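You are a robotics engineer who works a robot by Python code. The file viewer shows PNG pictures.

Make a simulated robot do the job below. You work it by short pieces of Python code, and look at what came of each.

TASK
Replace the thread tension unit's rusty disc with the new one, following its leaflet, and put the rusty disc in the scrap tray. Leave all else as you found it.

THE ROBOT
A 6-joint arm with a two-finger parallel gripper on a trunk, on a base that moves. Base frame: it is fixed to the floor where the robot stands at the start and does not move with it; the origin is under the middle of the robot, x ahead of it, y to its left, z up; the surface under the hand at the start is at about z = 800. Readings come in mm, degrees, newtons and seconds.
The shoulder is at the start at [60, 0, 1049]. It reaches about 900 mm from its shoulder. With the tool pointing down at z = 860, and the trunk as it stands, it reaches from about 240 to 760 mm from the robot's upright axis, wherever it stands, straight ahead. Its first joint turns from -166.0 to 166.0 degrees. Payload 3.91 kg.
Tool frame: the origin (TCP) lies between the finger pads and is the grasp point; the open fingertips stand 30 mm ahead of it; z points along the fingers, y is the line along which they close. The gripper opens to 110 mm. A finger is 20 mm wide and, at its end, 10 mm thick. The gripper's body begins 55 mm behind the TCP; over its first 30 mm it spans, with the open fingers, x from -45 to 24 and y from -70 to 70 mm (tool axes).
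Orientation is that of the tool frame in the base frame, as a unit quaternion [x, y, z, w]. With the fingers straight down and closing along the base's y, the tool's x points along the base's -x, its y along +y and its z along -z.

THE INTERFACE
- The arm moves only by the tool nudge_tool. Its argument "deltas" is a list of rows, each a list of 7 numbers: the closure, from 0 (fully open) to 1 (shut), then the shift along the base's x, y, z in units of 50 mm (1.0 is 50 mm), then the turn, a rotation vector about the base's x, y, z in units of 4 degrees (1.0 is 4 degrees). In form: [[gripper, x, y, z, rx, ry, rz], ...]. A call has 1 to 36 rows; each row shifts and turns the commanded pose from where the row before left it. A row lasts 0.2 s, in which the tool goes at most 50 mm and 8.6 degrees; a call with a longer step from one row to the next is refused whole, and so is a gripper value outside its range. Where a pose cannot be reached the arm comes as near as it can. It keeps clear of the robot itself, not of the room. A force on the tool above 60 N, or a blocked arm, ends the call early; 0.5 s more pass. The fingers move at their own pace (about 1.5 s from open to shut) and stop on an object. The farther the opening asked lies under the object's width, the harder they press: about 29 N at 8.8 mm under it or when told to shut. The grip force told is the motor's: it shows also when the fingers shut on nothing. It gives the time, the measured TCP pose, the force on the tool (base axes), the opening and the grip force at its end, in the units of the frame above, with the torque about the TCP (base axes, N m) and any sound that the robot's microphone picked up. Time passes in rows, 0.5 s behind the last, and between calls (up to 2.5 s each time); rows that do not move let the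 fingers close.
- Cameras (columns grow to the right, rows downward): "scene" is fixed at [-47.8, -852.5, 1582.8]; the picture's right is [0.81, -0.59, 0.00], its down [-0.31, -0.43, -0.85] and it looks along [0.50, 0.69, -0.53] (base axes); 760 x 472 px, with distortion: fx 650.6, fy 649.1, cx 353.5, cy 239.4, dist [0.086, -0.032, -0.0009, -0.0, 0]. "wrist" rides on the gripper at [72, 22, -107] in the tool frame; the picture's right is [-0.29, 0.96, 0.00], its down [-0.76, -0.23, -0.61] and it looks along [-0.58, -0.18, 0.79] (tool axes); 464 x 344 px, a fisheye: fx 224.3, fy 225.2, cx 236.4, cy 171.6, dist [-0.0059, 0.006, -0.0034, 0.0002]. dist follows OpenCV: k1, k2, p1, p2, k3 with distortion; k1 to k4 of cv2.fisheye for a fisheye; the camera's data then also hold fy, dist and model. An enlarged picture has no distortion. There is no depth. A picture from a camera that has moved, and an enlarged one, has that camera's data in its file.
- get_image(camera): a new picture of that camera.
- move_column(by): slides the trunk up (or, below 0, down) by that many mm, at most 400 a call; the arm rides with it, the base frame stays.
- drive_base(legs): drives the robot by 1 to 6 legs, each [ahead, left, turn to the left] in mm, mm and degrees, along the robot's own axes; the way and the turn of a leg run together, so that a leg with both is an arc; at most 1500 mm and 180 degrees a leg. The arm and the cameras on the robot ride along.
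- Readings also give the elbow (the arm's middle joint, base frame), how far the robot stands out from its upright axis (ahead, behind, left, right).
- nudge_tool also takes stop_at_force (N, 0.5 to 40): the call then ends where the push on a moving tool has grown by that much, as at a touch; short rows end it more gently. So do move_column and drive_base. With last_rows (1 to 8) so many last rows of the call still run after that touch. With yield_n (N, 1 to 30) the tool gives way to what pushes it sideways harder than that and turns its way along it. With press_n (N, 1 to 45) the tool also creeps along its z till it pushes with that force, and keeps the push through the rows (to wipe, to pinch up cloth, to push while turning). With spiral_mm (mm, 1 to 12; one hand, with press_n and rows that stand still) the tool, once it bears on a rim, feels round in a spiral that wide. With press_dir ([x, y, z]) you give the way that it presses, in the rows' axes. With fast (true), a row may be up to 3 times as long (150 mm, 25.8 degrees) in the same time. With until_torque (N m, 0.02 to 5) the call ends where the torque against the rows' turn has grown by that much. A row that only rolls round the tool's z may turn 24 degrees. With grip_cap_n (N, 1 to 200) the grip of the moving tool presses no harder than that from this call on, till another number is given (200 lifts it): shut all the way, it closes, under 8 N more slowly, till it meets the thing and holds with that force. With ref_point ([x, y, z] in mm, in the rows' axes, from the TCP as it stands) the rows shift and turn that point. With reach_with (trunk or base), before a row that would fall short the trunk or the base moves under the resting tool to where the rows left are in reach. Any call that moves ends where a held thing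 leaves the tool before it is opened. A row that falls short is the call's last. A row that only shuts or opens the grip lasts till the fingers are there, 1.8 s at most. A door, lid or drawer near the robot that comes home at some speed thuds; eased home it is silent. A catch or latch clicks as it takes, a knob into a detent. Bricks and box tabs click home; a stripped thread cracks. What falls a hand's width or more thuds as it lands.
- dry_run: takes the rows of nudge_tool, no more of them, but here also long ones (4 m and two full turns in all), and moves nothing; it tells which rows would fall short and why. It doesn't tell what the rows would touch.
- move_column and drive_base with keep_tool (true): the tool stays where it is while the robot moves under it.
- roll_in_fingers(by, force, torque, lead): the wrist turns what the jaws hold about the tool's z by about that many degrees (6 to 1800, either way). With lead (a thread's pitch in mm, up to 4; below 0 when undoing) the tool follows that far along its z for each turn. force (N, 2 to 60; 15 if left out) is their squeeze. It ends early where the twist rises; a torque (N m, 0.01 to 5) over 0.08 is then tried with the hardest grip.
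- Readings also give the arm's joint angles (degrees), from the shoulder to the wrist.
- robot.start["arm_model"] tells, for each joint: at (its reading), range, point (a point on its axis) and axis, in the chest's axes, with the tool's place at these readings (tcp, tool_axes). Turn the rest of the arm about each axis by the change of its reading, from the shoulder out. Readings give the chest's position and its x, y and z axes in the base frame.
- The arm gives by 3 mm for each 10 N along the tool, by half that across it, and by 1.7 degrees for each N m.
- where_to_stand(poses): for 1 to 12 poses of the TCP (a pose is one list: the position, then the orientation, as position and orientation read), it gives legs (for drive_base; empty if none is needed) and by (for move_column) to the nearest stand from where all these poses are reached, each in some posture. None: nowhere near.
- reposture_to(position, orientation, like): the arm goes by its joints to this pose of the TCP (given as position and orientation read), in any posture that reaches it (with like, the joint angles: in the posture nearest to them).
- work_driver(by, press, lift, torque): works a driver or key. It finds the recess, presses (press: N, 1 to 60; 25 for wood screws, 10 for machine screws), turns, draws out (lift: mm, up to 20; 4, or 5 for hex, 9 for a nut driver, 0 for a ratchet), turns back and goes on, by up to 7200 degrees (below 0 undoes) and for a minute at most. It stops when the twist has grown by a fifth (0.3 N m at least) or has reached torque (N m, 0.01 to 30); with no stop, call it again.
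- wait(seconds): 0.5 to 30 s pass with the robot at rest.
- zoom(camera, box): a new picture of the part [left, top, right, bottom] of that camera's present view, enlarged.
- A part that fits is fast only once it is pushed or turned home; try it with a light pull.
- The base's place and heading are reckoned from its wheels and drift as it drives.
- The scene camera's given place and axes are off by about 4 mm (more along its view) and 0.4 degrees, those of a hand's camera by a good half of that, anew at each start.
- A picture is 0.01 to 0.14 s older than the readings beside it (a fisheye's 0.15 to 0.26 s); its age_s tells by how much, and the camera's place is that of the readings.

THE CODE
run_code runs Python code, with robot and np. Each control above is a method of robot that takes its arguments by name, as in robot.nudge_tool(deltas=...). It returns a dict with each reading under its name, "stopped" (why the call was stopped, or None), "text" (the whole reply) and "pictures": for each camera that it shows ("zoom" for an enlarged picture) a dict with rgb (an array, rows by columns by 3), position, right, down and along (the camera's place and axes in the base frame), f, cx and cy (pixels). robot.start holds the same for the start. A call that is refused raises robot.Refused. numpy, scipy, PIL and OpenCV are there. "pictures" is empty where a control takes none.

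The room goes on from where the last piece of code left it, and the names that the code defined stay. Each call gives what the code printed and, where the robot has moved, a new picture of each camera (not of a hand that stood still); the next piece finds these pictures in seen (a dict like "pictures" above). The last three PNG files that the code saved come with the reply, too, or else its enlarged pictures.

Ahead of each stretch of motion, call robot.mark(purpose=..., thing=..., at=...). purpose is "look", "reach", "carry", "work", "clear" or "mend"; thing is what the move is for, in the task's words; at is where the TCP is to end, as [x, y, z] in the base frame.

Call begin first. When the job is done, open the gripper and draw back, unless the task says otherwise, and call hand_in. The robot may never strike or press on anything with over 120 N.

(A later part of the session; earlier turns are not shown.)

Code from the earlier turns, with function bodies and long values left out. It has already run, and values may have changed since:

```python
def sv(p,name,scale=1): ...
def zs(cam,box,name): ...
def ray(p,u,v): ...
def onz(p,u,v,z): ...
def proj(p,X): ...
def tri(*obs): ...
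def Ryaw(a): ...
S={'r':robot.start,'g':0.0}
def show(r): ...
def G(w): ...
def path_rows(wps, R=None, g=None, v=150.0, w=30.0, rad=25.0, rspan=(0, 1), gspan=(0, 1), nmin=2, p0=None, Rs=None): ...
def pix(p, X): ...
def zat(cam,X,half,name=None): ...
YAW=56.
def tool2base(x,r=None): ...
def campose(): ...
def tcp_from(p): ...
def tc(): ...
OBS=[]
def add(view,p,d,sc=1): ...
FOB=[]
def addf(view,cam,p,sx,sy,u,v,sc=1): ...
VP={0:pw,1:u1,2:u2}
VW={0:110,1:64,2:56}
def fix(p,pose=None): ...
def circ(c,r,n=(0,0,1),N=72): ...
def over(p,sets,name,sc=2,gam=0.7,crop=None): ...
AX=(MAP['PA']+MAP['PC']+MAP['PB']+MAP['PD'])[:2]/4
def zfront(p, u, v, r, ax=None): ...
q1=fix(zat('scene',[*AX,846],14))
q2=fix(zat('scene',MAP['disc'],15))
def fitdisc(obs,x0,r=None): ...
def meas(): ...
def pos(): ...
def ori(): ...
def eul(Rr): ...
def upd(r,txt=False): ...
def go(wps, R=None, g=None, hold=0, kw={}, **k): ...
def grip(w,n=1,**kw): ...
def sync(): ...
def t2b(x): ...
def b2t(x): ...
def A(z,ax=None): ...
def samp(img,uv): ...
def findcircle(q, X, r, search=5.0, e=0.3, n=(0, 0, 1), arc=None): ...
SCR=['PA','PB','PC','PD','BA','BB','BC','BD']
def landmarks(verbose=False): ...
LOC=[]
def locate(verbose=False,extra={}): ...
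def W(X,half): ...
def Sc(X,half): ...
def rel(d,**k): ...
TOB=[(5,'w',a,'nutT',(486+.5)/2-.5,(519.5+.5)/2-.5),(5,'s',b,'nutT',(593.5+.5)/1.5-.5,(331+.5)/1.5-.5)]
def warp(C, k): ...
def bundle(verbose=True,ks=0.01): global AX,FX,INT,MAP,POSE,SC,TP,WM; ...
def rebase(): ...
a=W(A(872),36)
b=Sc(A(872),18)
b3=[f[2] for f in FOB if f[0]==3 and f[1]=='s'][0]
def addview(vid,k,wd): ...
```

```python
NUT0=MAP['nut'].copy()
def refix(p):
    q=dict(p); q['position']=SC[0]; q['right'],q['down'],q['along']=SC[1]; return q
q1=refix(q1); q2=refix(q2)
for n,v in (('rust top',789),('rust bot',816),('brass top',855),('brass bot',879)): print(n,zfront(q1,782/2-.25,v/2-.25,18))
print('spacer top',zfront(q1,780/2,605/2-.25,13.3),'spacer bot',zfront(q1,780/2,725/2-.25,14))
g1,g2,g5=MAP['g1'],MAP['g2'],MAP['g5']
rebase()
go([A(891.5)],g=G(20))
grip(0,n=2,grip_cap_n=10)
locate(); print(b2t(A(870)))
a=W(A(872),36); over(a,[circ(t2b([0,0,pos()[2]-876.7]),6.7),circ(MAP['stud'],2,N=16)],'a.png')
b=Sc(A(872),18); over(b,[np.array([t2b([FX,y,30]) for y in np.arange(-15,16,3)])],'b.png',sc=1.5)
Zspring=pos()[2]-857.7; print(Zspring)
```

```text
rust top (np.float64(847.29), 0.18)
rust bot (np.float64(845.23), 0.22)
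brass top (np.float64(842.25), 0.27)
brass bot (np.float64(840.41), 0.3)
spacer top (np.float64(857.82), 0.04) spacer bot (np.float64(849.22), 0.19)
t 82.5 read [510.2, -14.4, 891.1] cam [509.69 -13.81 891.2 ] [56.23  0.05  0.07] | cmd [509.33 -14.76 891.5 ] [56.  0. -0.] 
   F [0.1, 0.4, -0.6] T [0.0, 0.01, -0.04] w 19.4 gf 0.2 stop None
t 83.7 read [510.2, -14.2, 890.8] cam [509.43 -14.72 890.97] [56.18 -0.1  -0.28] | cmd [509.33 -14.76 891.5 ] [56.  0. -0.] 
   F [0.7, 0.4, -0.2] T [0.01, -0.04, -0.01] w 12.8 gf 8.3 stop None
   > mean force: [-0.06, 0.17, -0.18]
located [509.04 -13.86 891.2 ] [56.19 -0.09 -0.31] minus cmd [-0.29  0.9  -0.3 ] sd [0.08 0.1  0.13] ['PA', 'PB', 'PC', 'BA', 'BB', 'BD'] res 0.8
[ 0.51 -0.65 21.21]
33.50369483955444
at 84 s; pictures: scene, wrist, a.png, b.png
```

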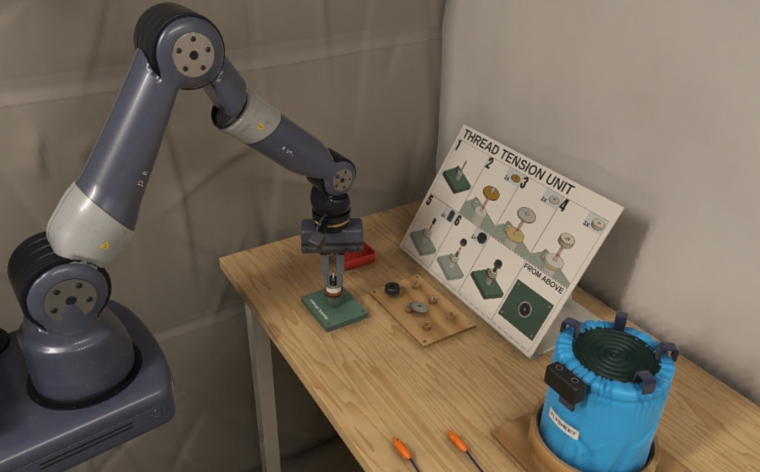

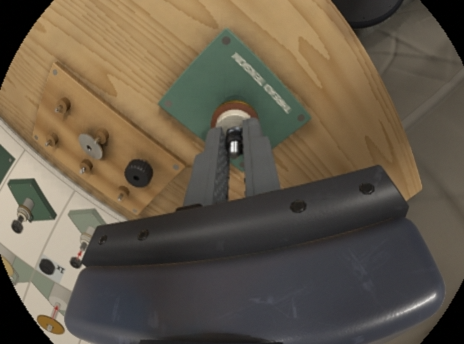

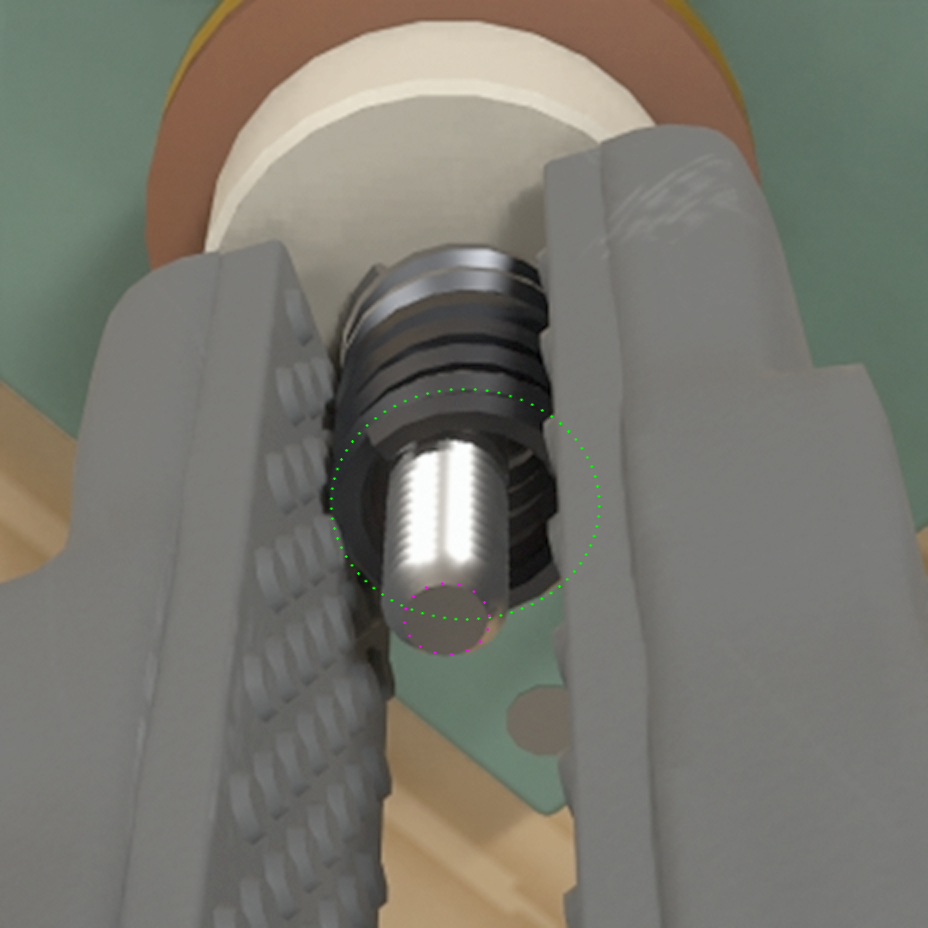

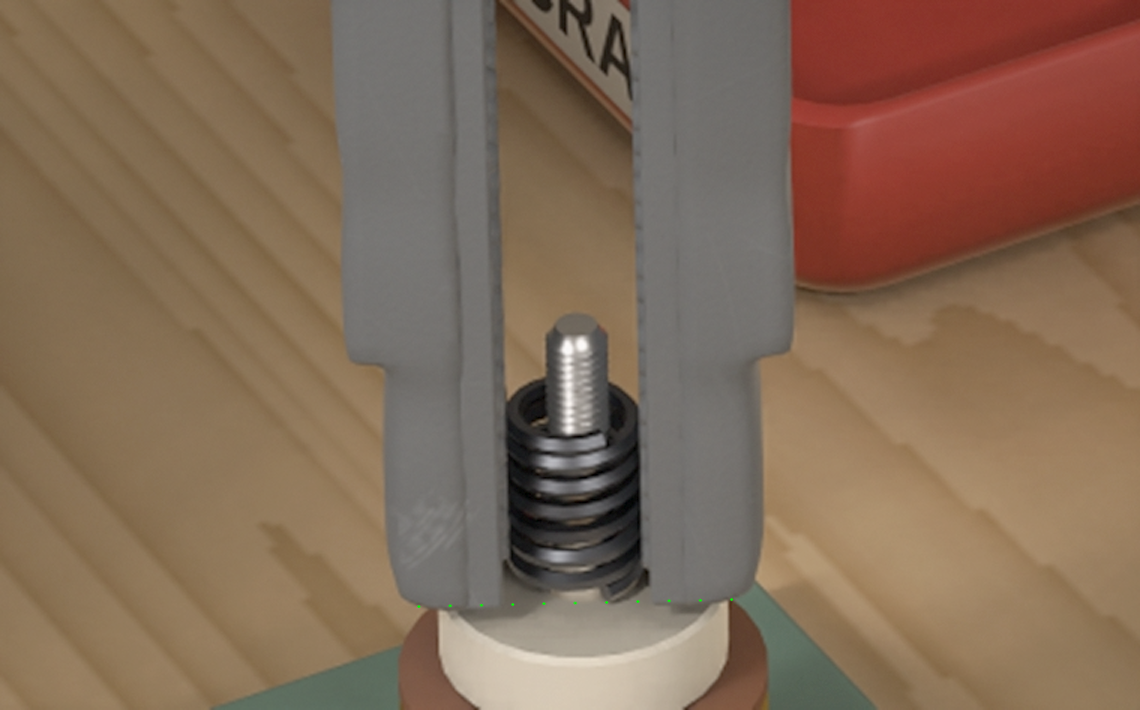

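```python
robot.mark(purpose='carry',thing='spring, to a free peg',at=[678.8,-59,848.3])
go([A(950),A(935,(AX*.3+g2[:2]*.7)),A(895,g2),A(862.5,g2)],v=115,rad=[20,35,24],hold=2)
locate()
a=W(t2b([0,0,28]),36); over(a,[circ(t2b([0,0,Zspring-19]),6.7),circ(t2b([0,0,Zspring-1]),6.7),circ(A(814.8,g2),8)],'a.png')
b=Sc(A(830,g2),18); over(b,[circ(t2b([0,0,Zspring-19]),6.7),circ(t2b([0,0,Zspring-1]),6.7),circ(A(814.8,g2),8)],'b.png',sc=1.5)
c=Sc(A(865),18); over(c,[],'c.png',sc=1)
print('spring bottom - peg',t2b([0,0,Zspring])-g2)
```

```text
t 87.4 read [678.5, -58.4, 863.1] cam [680.65 -58.81 861.56] [56.2  -0.01 -0.18] | cmd [678.77 -58.95 862.5 ] [56.  0. -0.] 
   F [0.5, -0.6, -0.6] T [0.03, -0.01, 0.02] w 12.8 gf 8.6 stop None
   > mean force: [0.13, 0.52, -0.14]
located [679.61 -59.13 861.52] [56.21 -0.01 -0.19] minus cmd [ 0.84 -0.19 -0.98] sd [0.19 0.49 0.89] ['BA'] res 0.1
spring bottom - peg [ 0.84 -0.3   3.26]
at 87 s; pictures: scene, wrist, a.png, b.png, c.png
```

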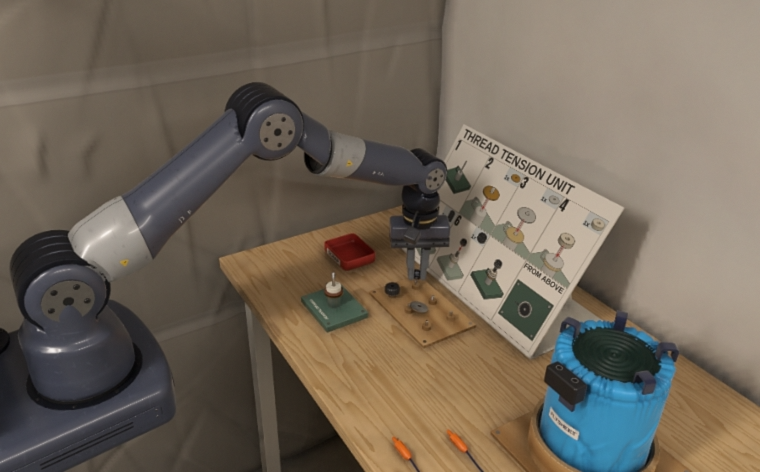

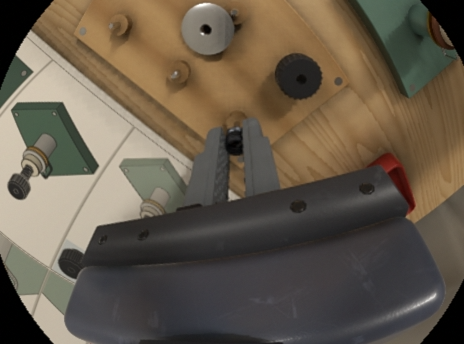

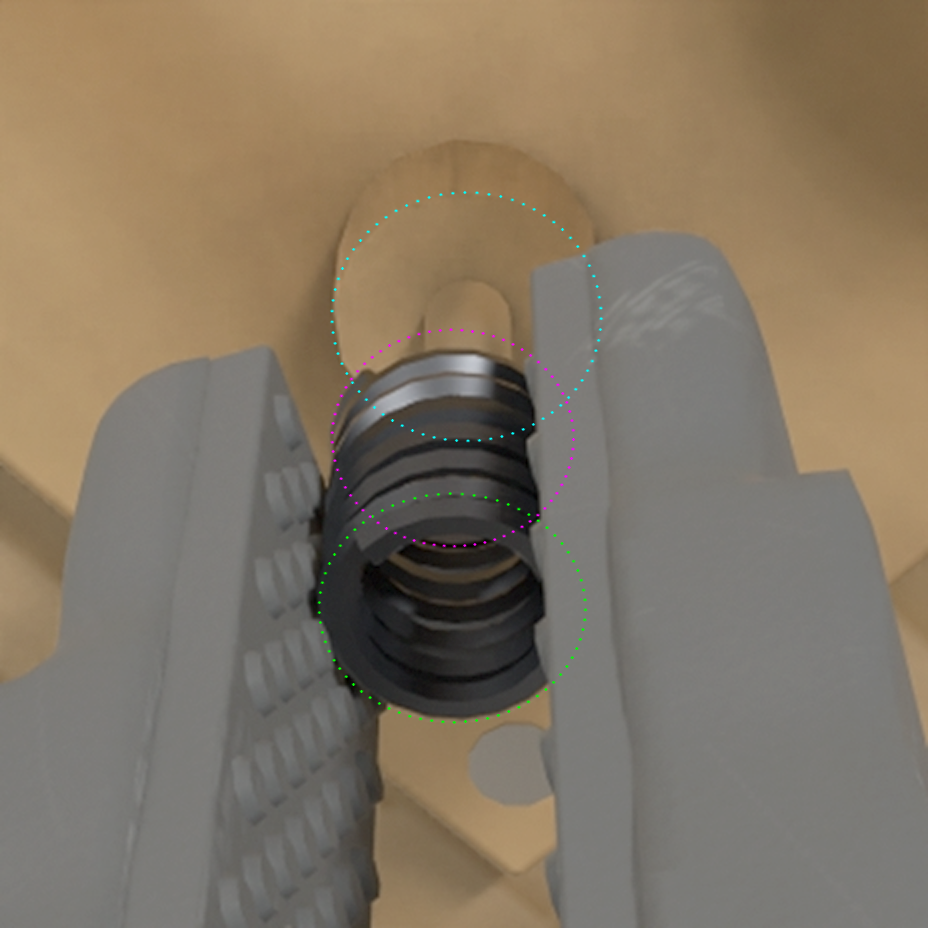

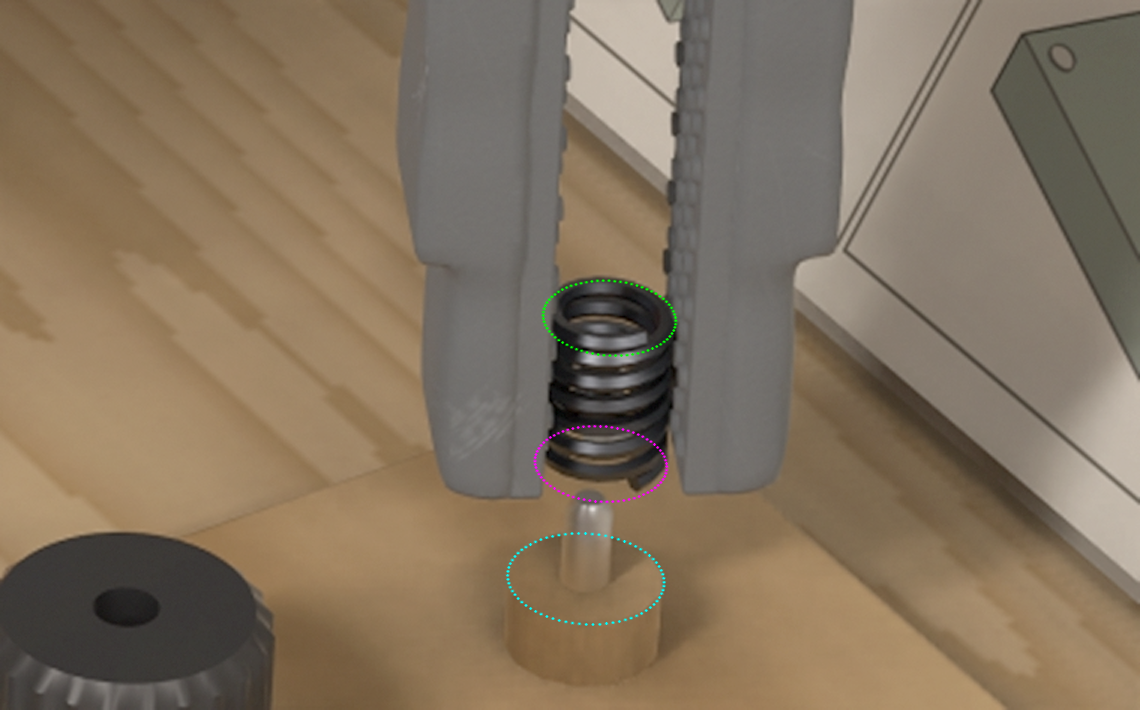

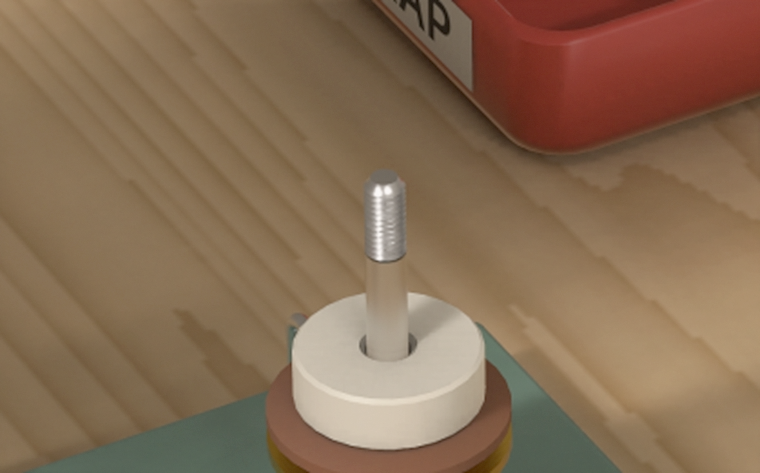

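```python
def extra(p,u,v,sc=2): return (p,(u+.5)/sc-.5,(v+.5)/sc-.5)
ex={'BD':extra(a,516.5,764)}
for n in ('g4','g6','g3'):
    q=W(MAP[n],26); cc,rr,inl,sc_=findcircle(q,MAP[n],1.5,search=2.5,e=.2); print(n,cc-MAP[n],rr,inl,sc_)
    if inl>.75 and abs(rr-1.5)<.12: ex[n]=(q,*proj(q,cc)[0])
q=W(MAP['BC'],26); cc,rr,inl,sc_=findcircle(q,MAP['BC'],3.5,search=5); print(cc-MAP['BC'],rr,inl,sc_)
if inl>.6: ex['BC']=(q,*proj(q,cc)[0])
locate(True,ex); print('spring bottom - peg',t2b([0,0,Zspring])-g2)
qd2=W(MAP['disc'],38); over(qd2,[np.array([MAP['disc'],MAP['g3']])],'a.png')
```

```text
g4 [0.1  0.11 0.  ] 1.4996605817301012 0.9791666666666666 34.933233583281414
g6 [-0.05  0.31  0.  ] 1.499622660671122 0.9166666666666666 39.20341040131162
g3 [0.04 0.06 0.  ] 1.49828536521261 1.0 33.937355598059156
[-0.15  0.48  0.  ] 3.468260917870455 0.7916666666666666 36.48882249217115
PD [1.07 0.49 0.  ] 3.58 0.7083333333333334 16.5
BA [1.06 0.37 0.  ] 3.5 1.0 62.5
BC [0.8  0.95 0.  ] 3.57 0.8333333333333334 36.6
BD [1.02 0.39 0.  ] 3.43 0.6458333333333334 28.9
located [679.5  -59.16 861.8 ] [56.19 -0.08 -0.27] minus cmd [ 0.73 -0.21 -0.7 ] sd [0.07 0.06 0.08] ['BA', 'BC', 'BD', 'g4', 'g6', 'g3'] res 1.8
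spring bottom - peg [ 0.78 -0.37  3.55]
at 87 s; pictures: a.png
```

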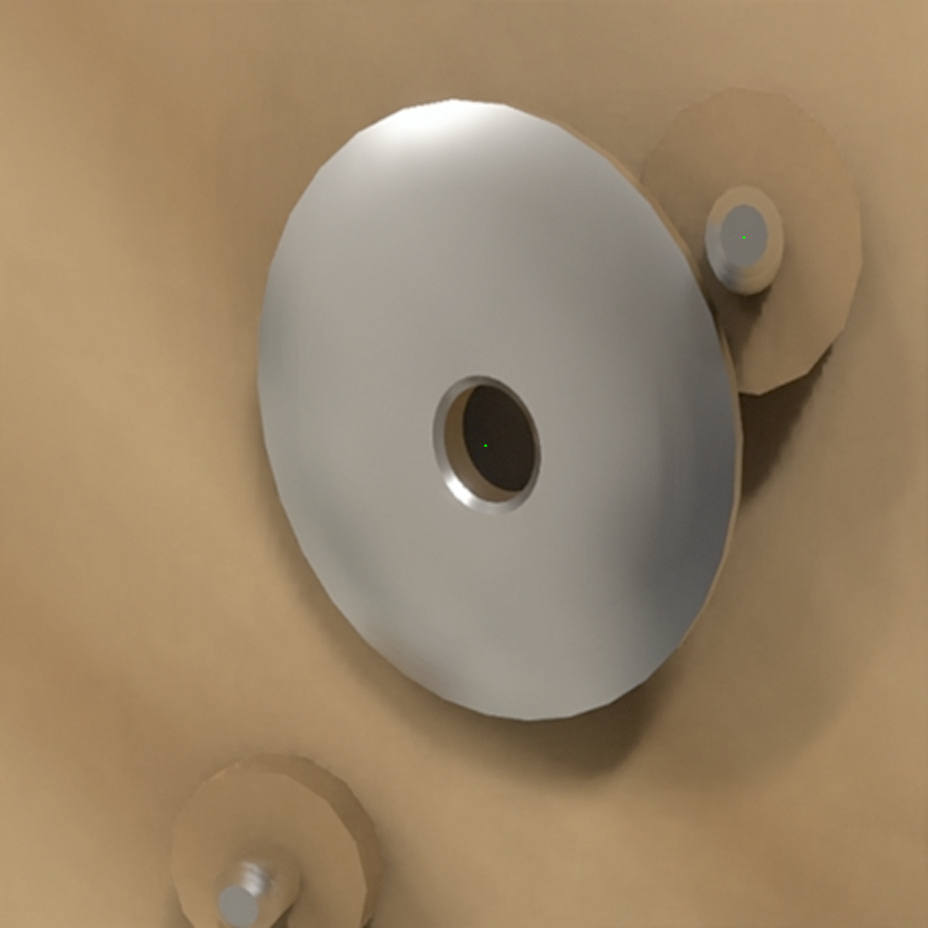

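```python
def landmarks(verbose=False):
    full=campose(); ff=fix(full); out={}
    for n in SCR+['g3','g4','g5','g6','stud']:
        X=MAP[n]; C=X-ff['position']; r0=3.5 if n in SCR else (2.0 if n=='stud' else 1.5)
        if n in HID or C@ff['along']/np.linalg.norm(C)<0.42: continue
        if r0<3 and np.linalg.norm(C)>215: continue
        u,v=pix(ff,X)[0]
        if not(6<u<458 and 6<v<235-0.15*u+10): continue
        h=26; u=np.clip(u,h,464-h); v=np.clip(v,h,344-h)
        try: p=robot.zoom(camera='wrist',box=[int(u-h),int(v-h),int(u+h),int(v+h)])['pictures']['zoom']
        except robot.Refused as ex: print(n,ex); continue
        q=fix(p)
        c,r,inl,sc=findcircle(q,X,r0,search=5 if r0>3 else 3,e=.3 if r0>3 else .2)
        if verbose: print(n,c-X,round(r,2),inl,round(sc,1))
        if inl>(.69 if r0>3 else .85) and abs(r-r0)<(.16 if r0>3 else .08) and sc>12: out[n]=(p,*proj(q,c)[0])
    return out,full
HID=set()
P=S['P'].copy()
go([P+[-.8,.4,-2.5],P+[-.8,.4,-14.0]],v=22,rad=2,hold=2,kw=dict(stop_at_force=3))
locate(); print('spring bottom - peg',t2b([0,0,Zspring])-g2)
b=Sc(A(826,g2),18); over(b,[circ(t2b([0,0,Zspring-19]),6.7),circ(A(814.8,g2),8)],'b.png',sc=1.5)
```

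```text
t 89.0 read [677.3, -58.2, 848.6] cam [678.77 -58.82 848.1 ] [56.21 -0.08 -0.35] | cmd [677.97 -58.55 848.5 ] [56.  0. -0.] 
   F [0.4, 0.1, 0.0] T [0.0, -0.01, 0.0] w 12.8 gf 8.5 stop None
   > mean force: [-0.19, 0.15, -0.12]
located [678.55 -59.16 847.96] [56.18 -0.08 -0.31] minus cmd [ 0.58 -0.62 -0.54] sd [0.05 0.05 0.07] ['PD', 'BA', 'BD', 'g3', 'g4', 'g6'] res 1.8
spring bottom - peg [ -0.17  -0.4  -10.29]
at 89 s; pictures: scene, wrist, b.png
```

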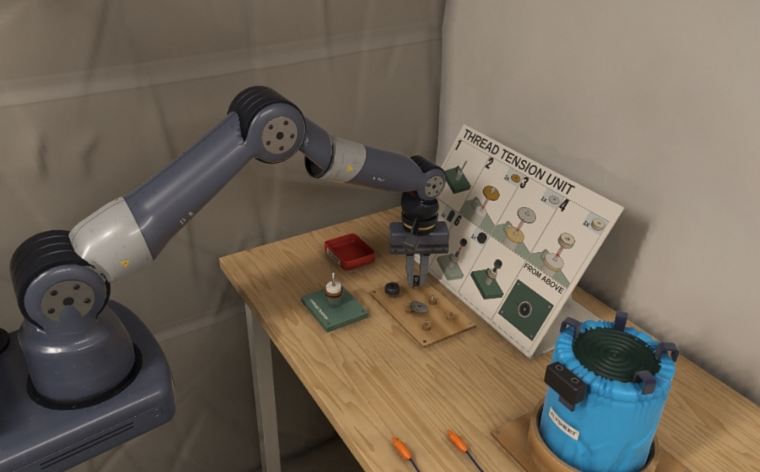

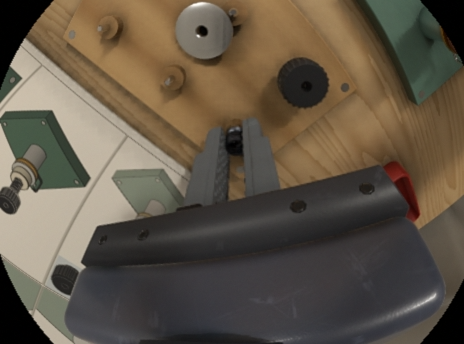

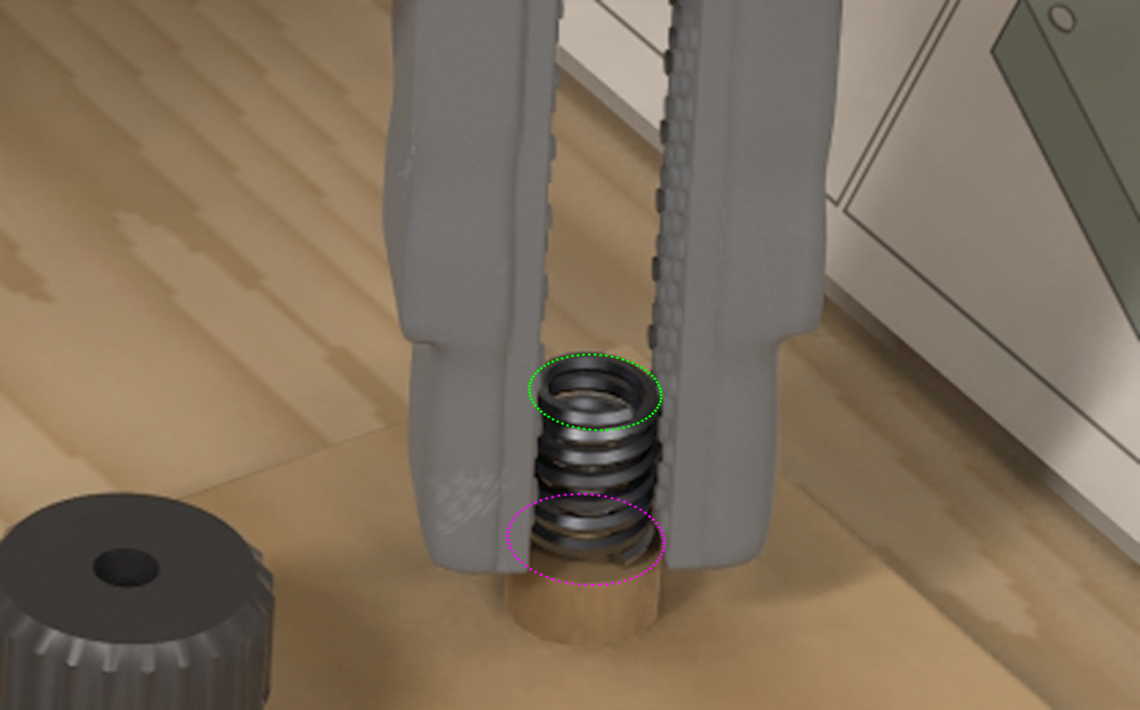

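```python
robot.mark(purpose='clear',thing='spring',at=[678.8,-59,885])
grip(26)
robot.mark(purpose='reach',thing='white spacer',at=[509.3,-14.8,880])
go([A(905,S['P']),A(948,AX*.55+g2[:2]*.45),A(948),A(883)],g=G(40),v=135,rad=[30,35,24],gspan=(.2,.6),hold=2)
locate()
a=W(A(858),42); over(a,[circ(A(857.8),13.3),circ(MAP['stud'],2,N=16)],'a.png')
b=Sc(A(858),18); over(b,[np.array([t2b([FX,y,30]) for y in np.arange(-21,22,3)])],'b.png',sc=1.5)
c=Sc(A(826,g2),18); over(c,[circ(A(833.8,g2),6.7)],'c.png',sc=1)
print(b2t(A(853)))
```

```text
t 89.6 read [676.8, -58.2, 848.8] cam [678.16 -58.75 848.32] [56.21 -0.02 -0.37] | cmd [677.97 -58.55 848.5 ] [56.  0. -0.] 
   F [-0.2, -0.6, 0.3] T [0.0, 0.02, 0.01] w 25.7 gf 0.1 stop None
   > mean force: [0.34, -0.19, -0.03]
t 93.1 read [509.1, -13.2, 882.2] cam [510.04 -13.68 882.55] [56.2   0.2  -0.06] | cmd [509.33 -14.76 883.  ] [56.  0. -0.] 
   F [0.3, 1.4, 0.4] T [-0.02, 0.02, 0.01] w 38.1 gf 0.1 stop None
   > mean force: [0.14, -0.27, -0.33]
located [509.35 -14.2  882.95] [56.18  0.22 -0.14] minus cmd [ 0.02  0.56 -0.05] sd [0.07 0.09 0.12] ['PA', 'PB', 'PC', 'PD', 'BB', 'BD'] res 1.0
[ 0.35 -0.35 29.95]
at 93 s; pictures: scene, wrist, a.png, b.png, c.png
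```

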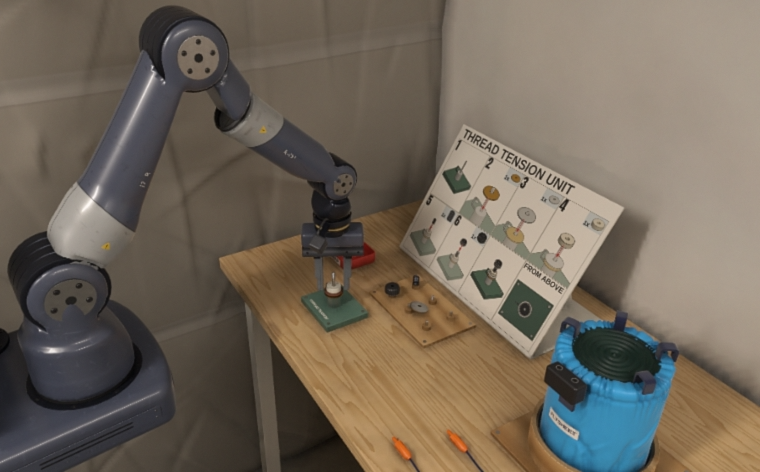

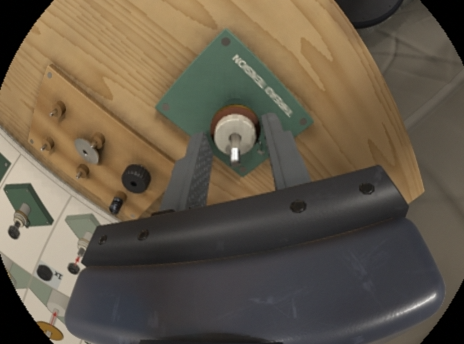

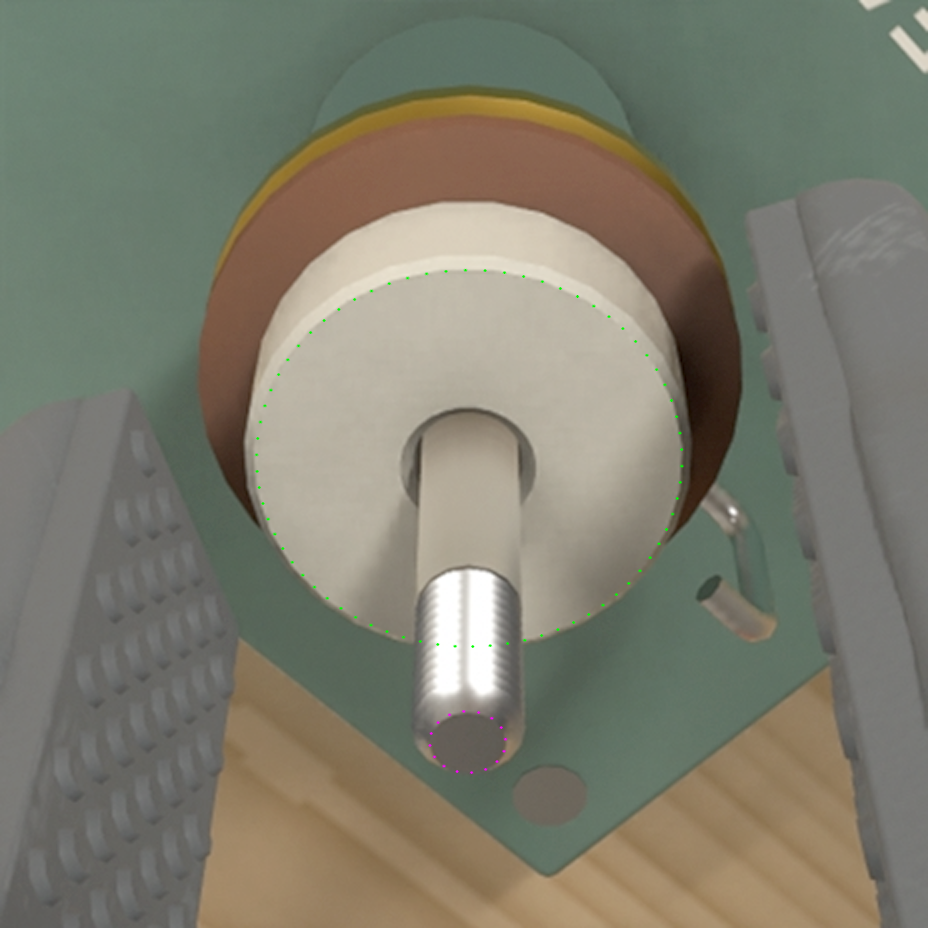

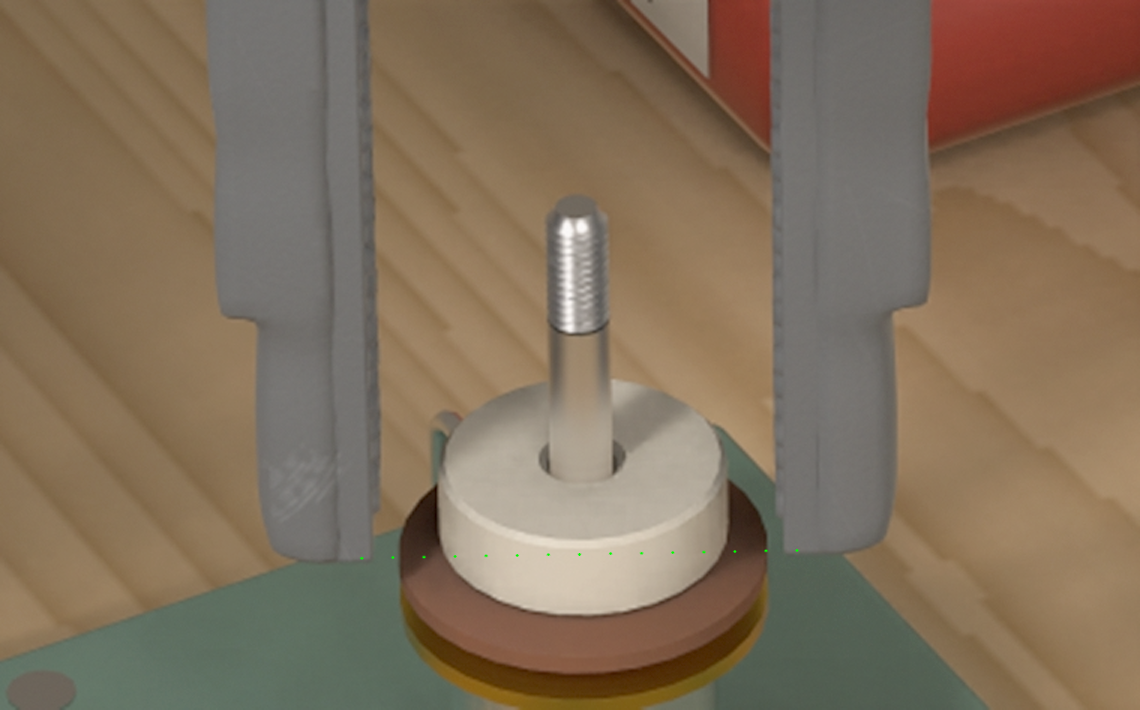

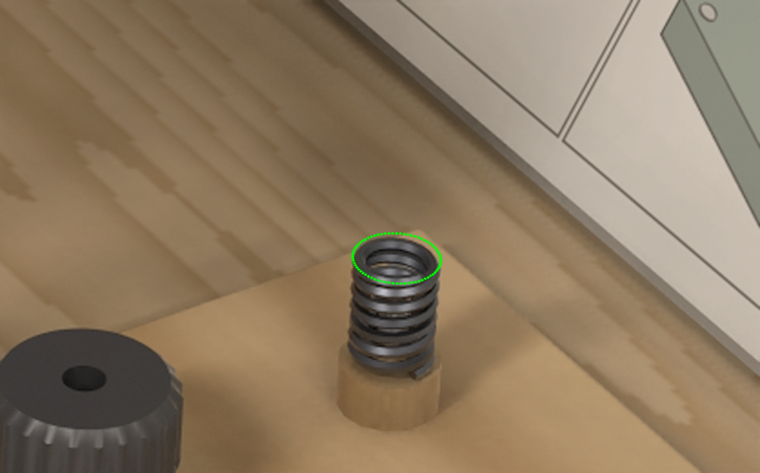

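```python
def path_rows(wps,R=None,g=None,v=150.,w=38.,rad=25.,rspan=(0,1),gspan=(0,1),nmin=2,p0=None,Rs=None,slow0=None,slow1=None,acc=260.):
    P=[np.array(p0,float)]+[np.array(x,float) for x in wps]; pts=[P[0]]
    for i in range(1,len(P)-1):
        a,b,c=P[i-1],P[i],P[i+1]; la,lc=np.linalg.norm(a-b),np.linalg.norm(c-b)
        r=rad[i-1] if hasattr(rad,'__len__') else rad
        q0=b+(a-b)/la*min(r,la*(0.5 if i>1 else 1)); q1=b+(c-b)/lc*min(r,lc*(0.5 if i<len(P)-2 else 1))
        for t in np.linspace(0,1,12): pts.append((1-t)**2*q0+2*t*(1-t)*b+t*t*q1)
    pts.append(P[-1]); pts=np.array(pts)
    s=np.r_[0,np.cumsum(np.linalg.norm(np.diff(pts,axis=0),axis=1)+1e-9)]; L=s[-1]
    rv=np.zeros(3) if R is None else (R*Rs.inv()).as_rotvec(degrees=True); ang=np.linalg.norm(rv)
    ss=np.linspace(0,L,1001); ds=ss[1]; vm=np.full(1001,float(v))
    if ang>1e-6: m=(ss>=rspan[0]*L-ds)&(ss<=rspan[1]*L+ds); vm[m]=np.minimum(vm[m],w*L*(rspan[1]-rspan[0])/ang)
    if slow0: m=ss<=slow0[0]; vm[m]=np.minimum(vm[m],slow0[1])
    if slow1: m=ss>=L-slow1[0]; vm[m]=np.minimum(vm[m],slow1[1])
    vm[0]=vm[-1]=0
    for i in range(1,1001): vm[i]=min(vm[i],np.sqrt(vm[i-1]**2+2*acc*ds))
    for i in range(999,-1,-1): vm[i]=min(vm[i],np.sqrt(vm[i+1]**2+2*acc*.6*ds))
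    T=np.r_[0,np.cumsum(ds/((vm[1:]+vm[:-1])/2))]; n=int(max(nmin,np.ceil(T[-1]/.2))); assert n<=34,n
    u=np.interp(np.linspace(0,T[-1],n+1),T,ss)/L
    X=np.stack([np.interp(u*L,s,pts[:,j]) for j in range(3)],1)
    ur=np.clip((u-rspan[0])/(rspan[1]-rspan[0]),0,1); ug=np.clip((u-gspan[0])/(gspan[1]-gspan[0]),0,1)
    g0=S['g']; g1=g0 if g is None else g; S['X']=X
    return [[float(g0+(g1-g0)*ug[i+1])]+list((X[i+1]-X[i])/50)+list(rv*(ur[i+1]-ur[i])/4) for i in range(n)]
rel([0,-.5,-3.0],g=G(35))
grip(0,n=2,grip_cap_n=14)
locate(); print(b2t(A(853)))
a=W(A(858),42); print(b2t(findcircle(a,A(857.8),13.3,search=2,arc=lambda U:np.abs(U@ori().apply([1,0,0]))>.6)[0])); over(a,[circ(A(857.8),13.3),circ(MAP['stud'],2,N=16)],'a.png')
Zsp=pos()[2]-848.8; print(Zsp)
```

```text
t 93.8 read [511.1, -14.2, 881.2] cam [511.13 -15.06 880.11] [56.22  0.25 -0.17] | cmd [509.33 -15.26 880.  ] [56.  0. -0.] 
   F [-0.9, -0.3, 0.4] T [0.0, -0.02, -0.01] w 35.4 gf 0.1 stop None
t 95.0 read [510.6, -14.1, 881.6] cam [510.47 -13.94 879.52] [56.2   0.56 -0.14] | cmd [509.33 -15.26 880.  ] [56.  0. -0.] 
   F [-2.7, -0.9, 0.7] T [-0.02, 0.06, -0.03] w 27.0 gf 13.1 stop None
   > mean force: [-0.89, -0.16, 1.15]
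located [509.86 -15.29 880.03] [56.2   0.48 -0.23] minus cmd [ 0.52 -0.03  0.03] sd [0.1  0.09 0.12] ['PA', 'PB', 'PC', 'PD', 'BA', 'BB'] res 0.9
[-0.37  0.6  27.03]
[-0.71 -0.05 22.23]
31.230579933964236
at 95 s; pictures: scene, wrist, a.png
```

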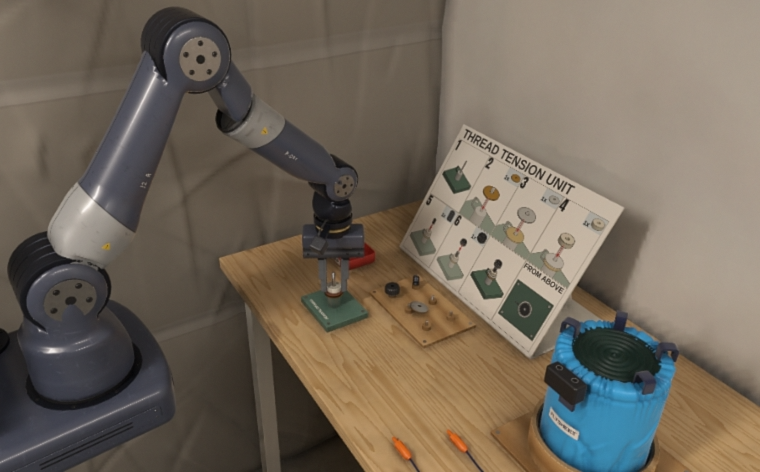

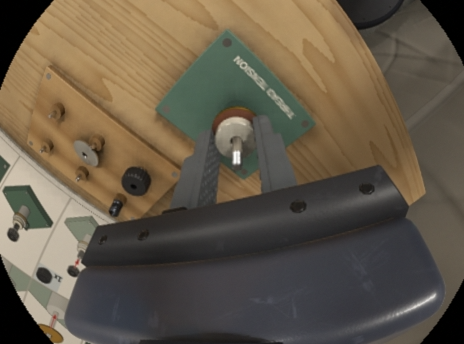

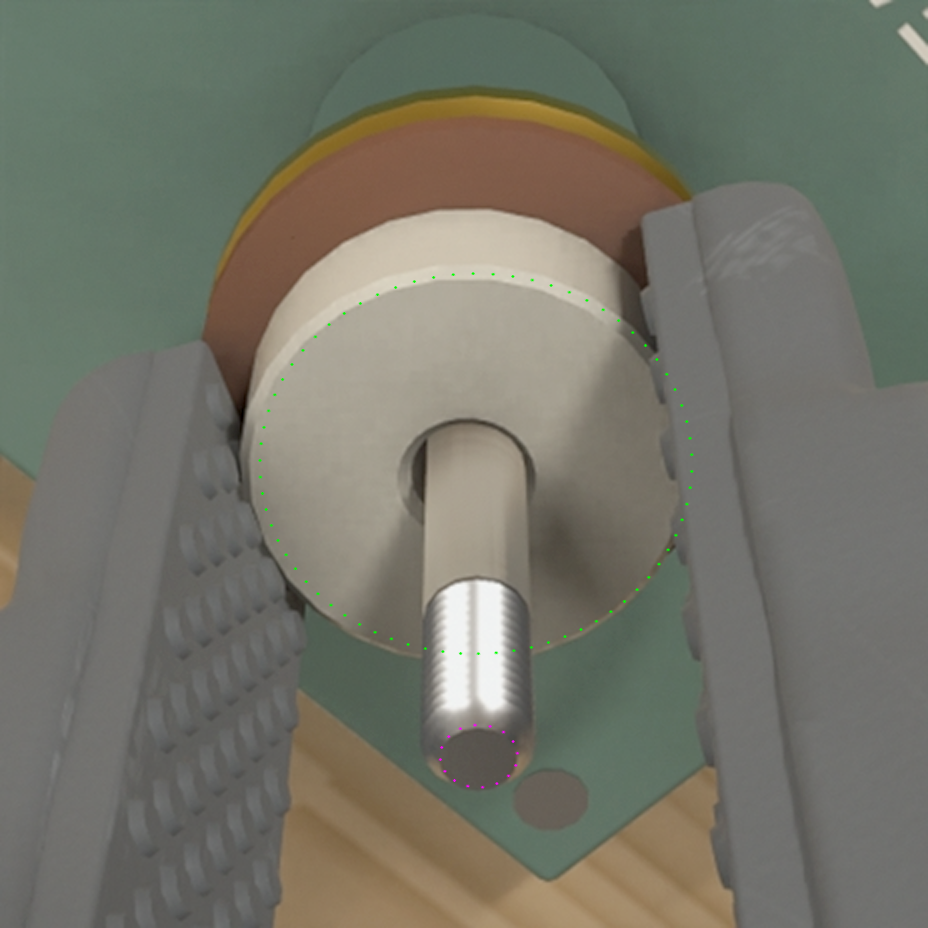

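```python
robot.mark(purpose='carry',thing='white spacer, to a free peg',at=[611.5,-168.8,846])
spT=np.array([-.7,-.05,Zsp]); tgt=g5-Ryaw(YAW).apply(spT); print(tgt)
up=S['P']+[-.4,.3,0]
go([A(948,up),A(935,(AX*.3+tgt[:2]*.7)),A(892,tgt),A(tgt[2]+4.5,tgt)],v=125,rad=[22,35,24],hold=2,slow0=(42,40))
locate()
a=W(t2b([0,0,24]),42); cc=findcircle(a,t2b(spT-[0,0,9]),13.3,search=2,n=-ori().apply([0,0,1]),arc=lambda U:np.abs(U@ori().apply([1,0,0]))>.6); print(b2t(cc[0]),cc[1:])
over(a,[circ(t2b(spT-[0,0,9]),13.3),circ(A(814.8,g5),8)],'a.png')
b=Sc(A(830,g5),18); over(b,[circ(t2b(spT-[0,0,9]),13.3),circ(A(814.8,g5),8)],'b.png',sc=1.5)
c=Sc(A(858),18); over(c,[circ(A(847.3),18)],'c.png',sc=1.5)
print('spacer bottom - peg',t2b(spT)-g5)
```

```text
[ 611.03 -169.35  856.  ]
t 99.5 read [612.7, -169.0, 860.7] cam [ 612.74 -170.17  860.3 ] [56.21  0.42 -0.22] | cmd [ 611.03 -169.35  860.5 ] [56.  0. -0.] 
   F [-0.1, 0.1, -1.7] T [-0.03, 0.04, 0.0] w 27.0 gf 12.7 stop None
   > mean force: [0.33, 0.09, -0.15]
located [ 612.71 -170.02  860.6 ] [56.18  0.39 -0.24] minus cmd [ 1.68 -0.68  0.1 ] sd [0.09 0.09 0.11] ['PB', 'PC', 'BB', 'BC'] res 0.6
[-0.59 -0.09 22.23] (np.float64(13.4691158269121), 0.8928571428571429, 46.90929630703913)
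spacer bottom - peg [ 1.47 -0.81  4.6 ]
at 100 s; pictures: scene, wrist, a.png, b.png, c.png
```

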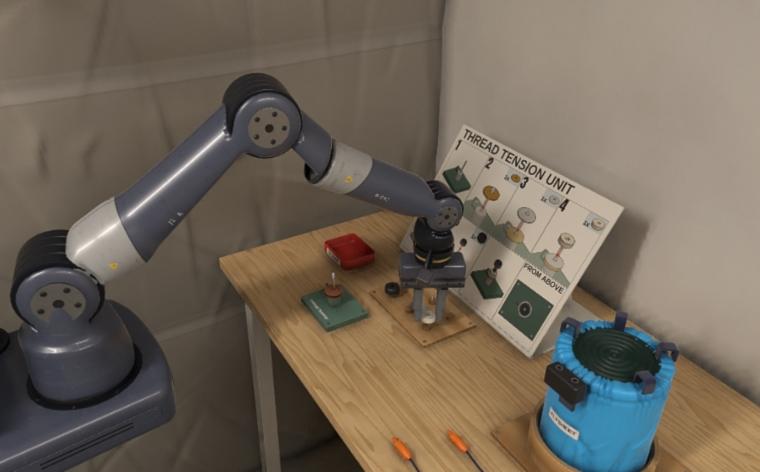

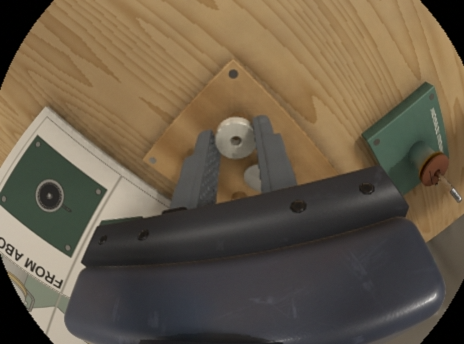

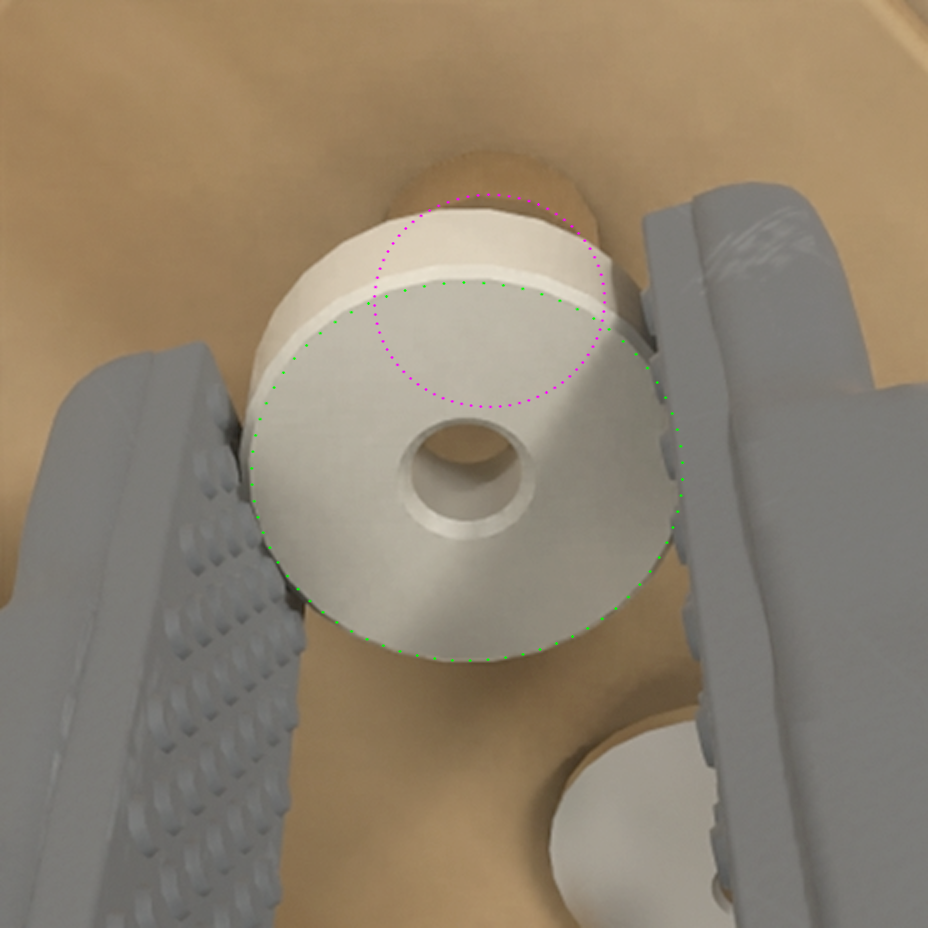

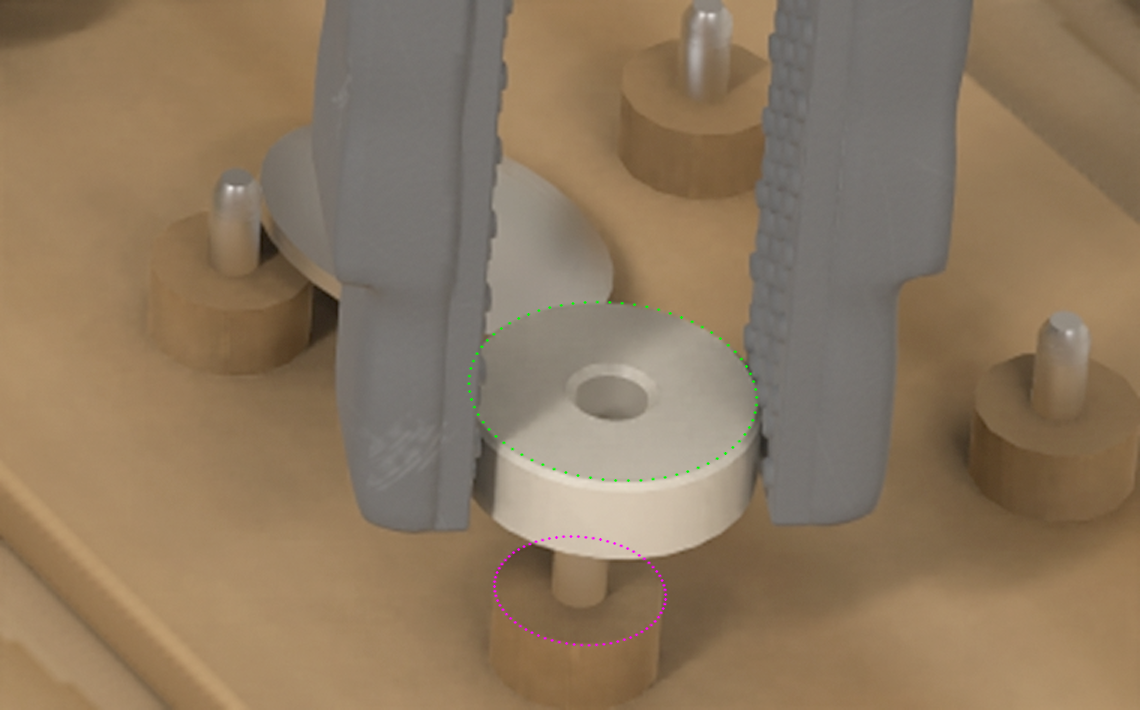

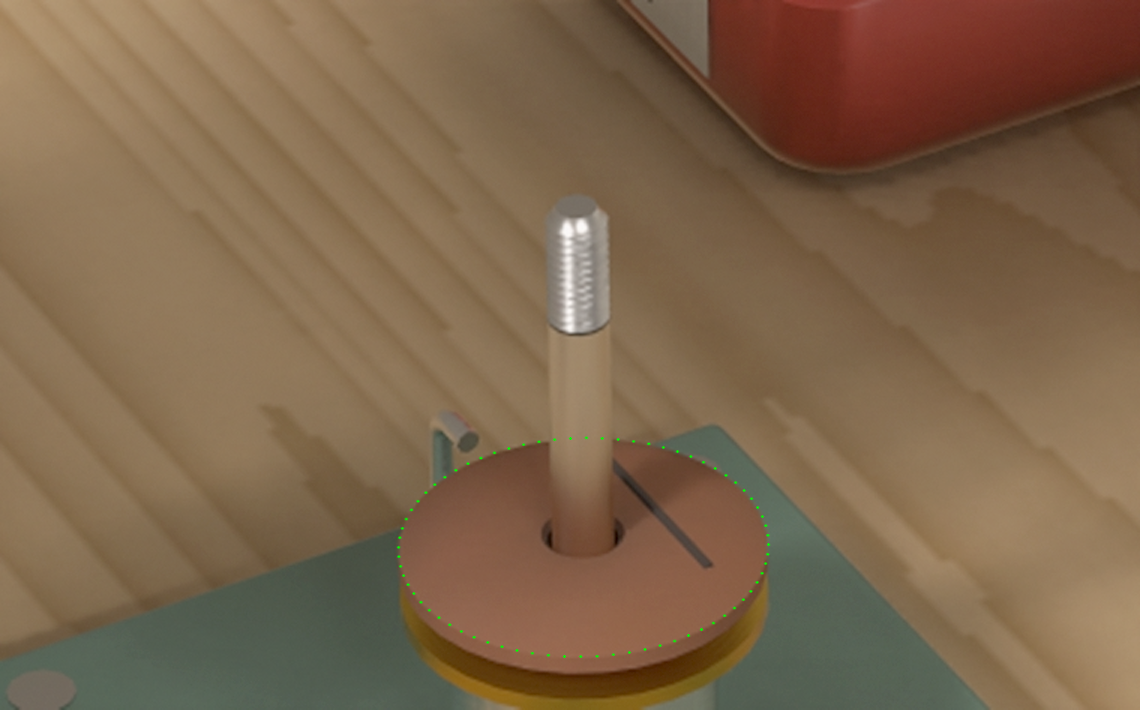

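```python
P=S['P'].copy()
go([P+[-1.3,.8,-2.5],P+[-1.3,.8,-14.7]],v=22,rad=2,hold=2,kw=dict(stop_at_force=3))
HID.add('g5')
locate(); print('spacer bottom - peg',t2b(spT)-g5)
b=Sc(A(822,g5),18); over(b,[circ(A(823.8,g5),13.4)],'b.png',sc=1.2)
```

```text
t 100.9 read [610.8, -168.9, 846.1] cam [ 611.66 -169.79  845.57] [56.06  0.36 -0.2 ] | cmd [ 609.73 -168.55  845.8 ] [56.  0. -0.] 
   F [3.1, -0.1, 0.3] T [0.01, -0.05, -0.02] w 27.0 gf 12.8 stop None
   > mean force: [1.32, -0.31, 0.49]
located [ 610.24 -169.    846.1 ] [56.17  0.29 -0.21] minus cmd [ 0.52 -0.45  0.3 ] sd [0.07 0.07 0.1 ] ['PB', 'PC', 'BB', 'BC'] res 0.8
spacer bottom - peg [-0.94  0.23 -9.9 ]
at 101 s; pictures: scene, wrist, b.png
```

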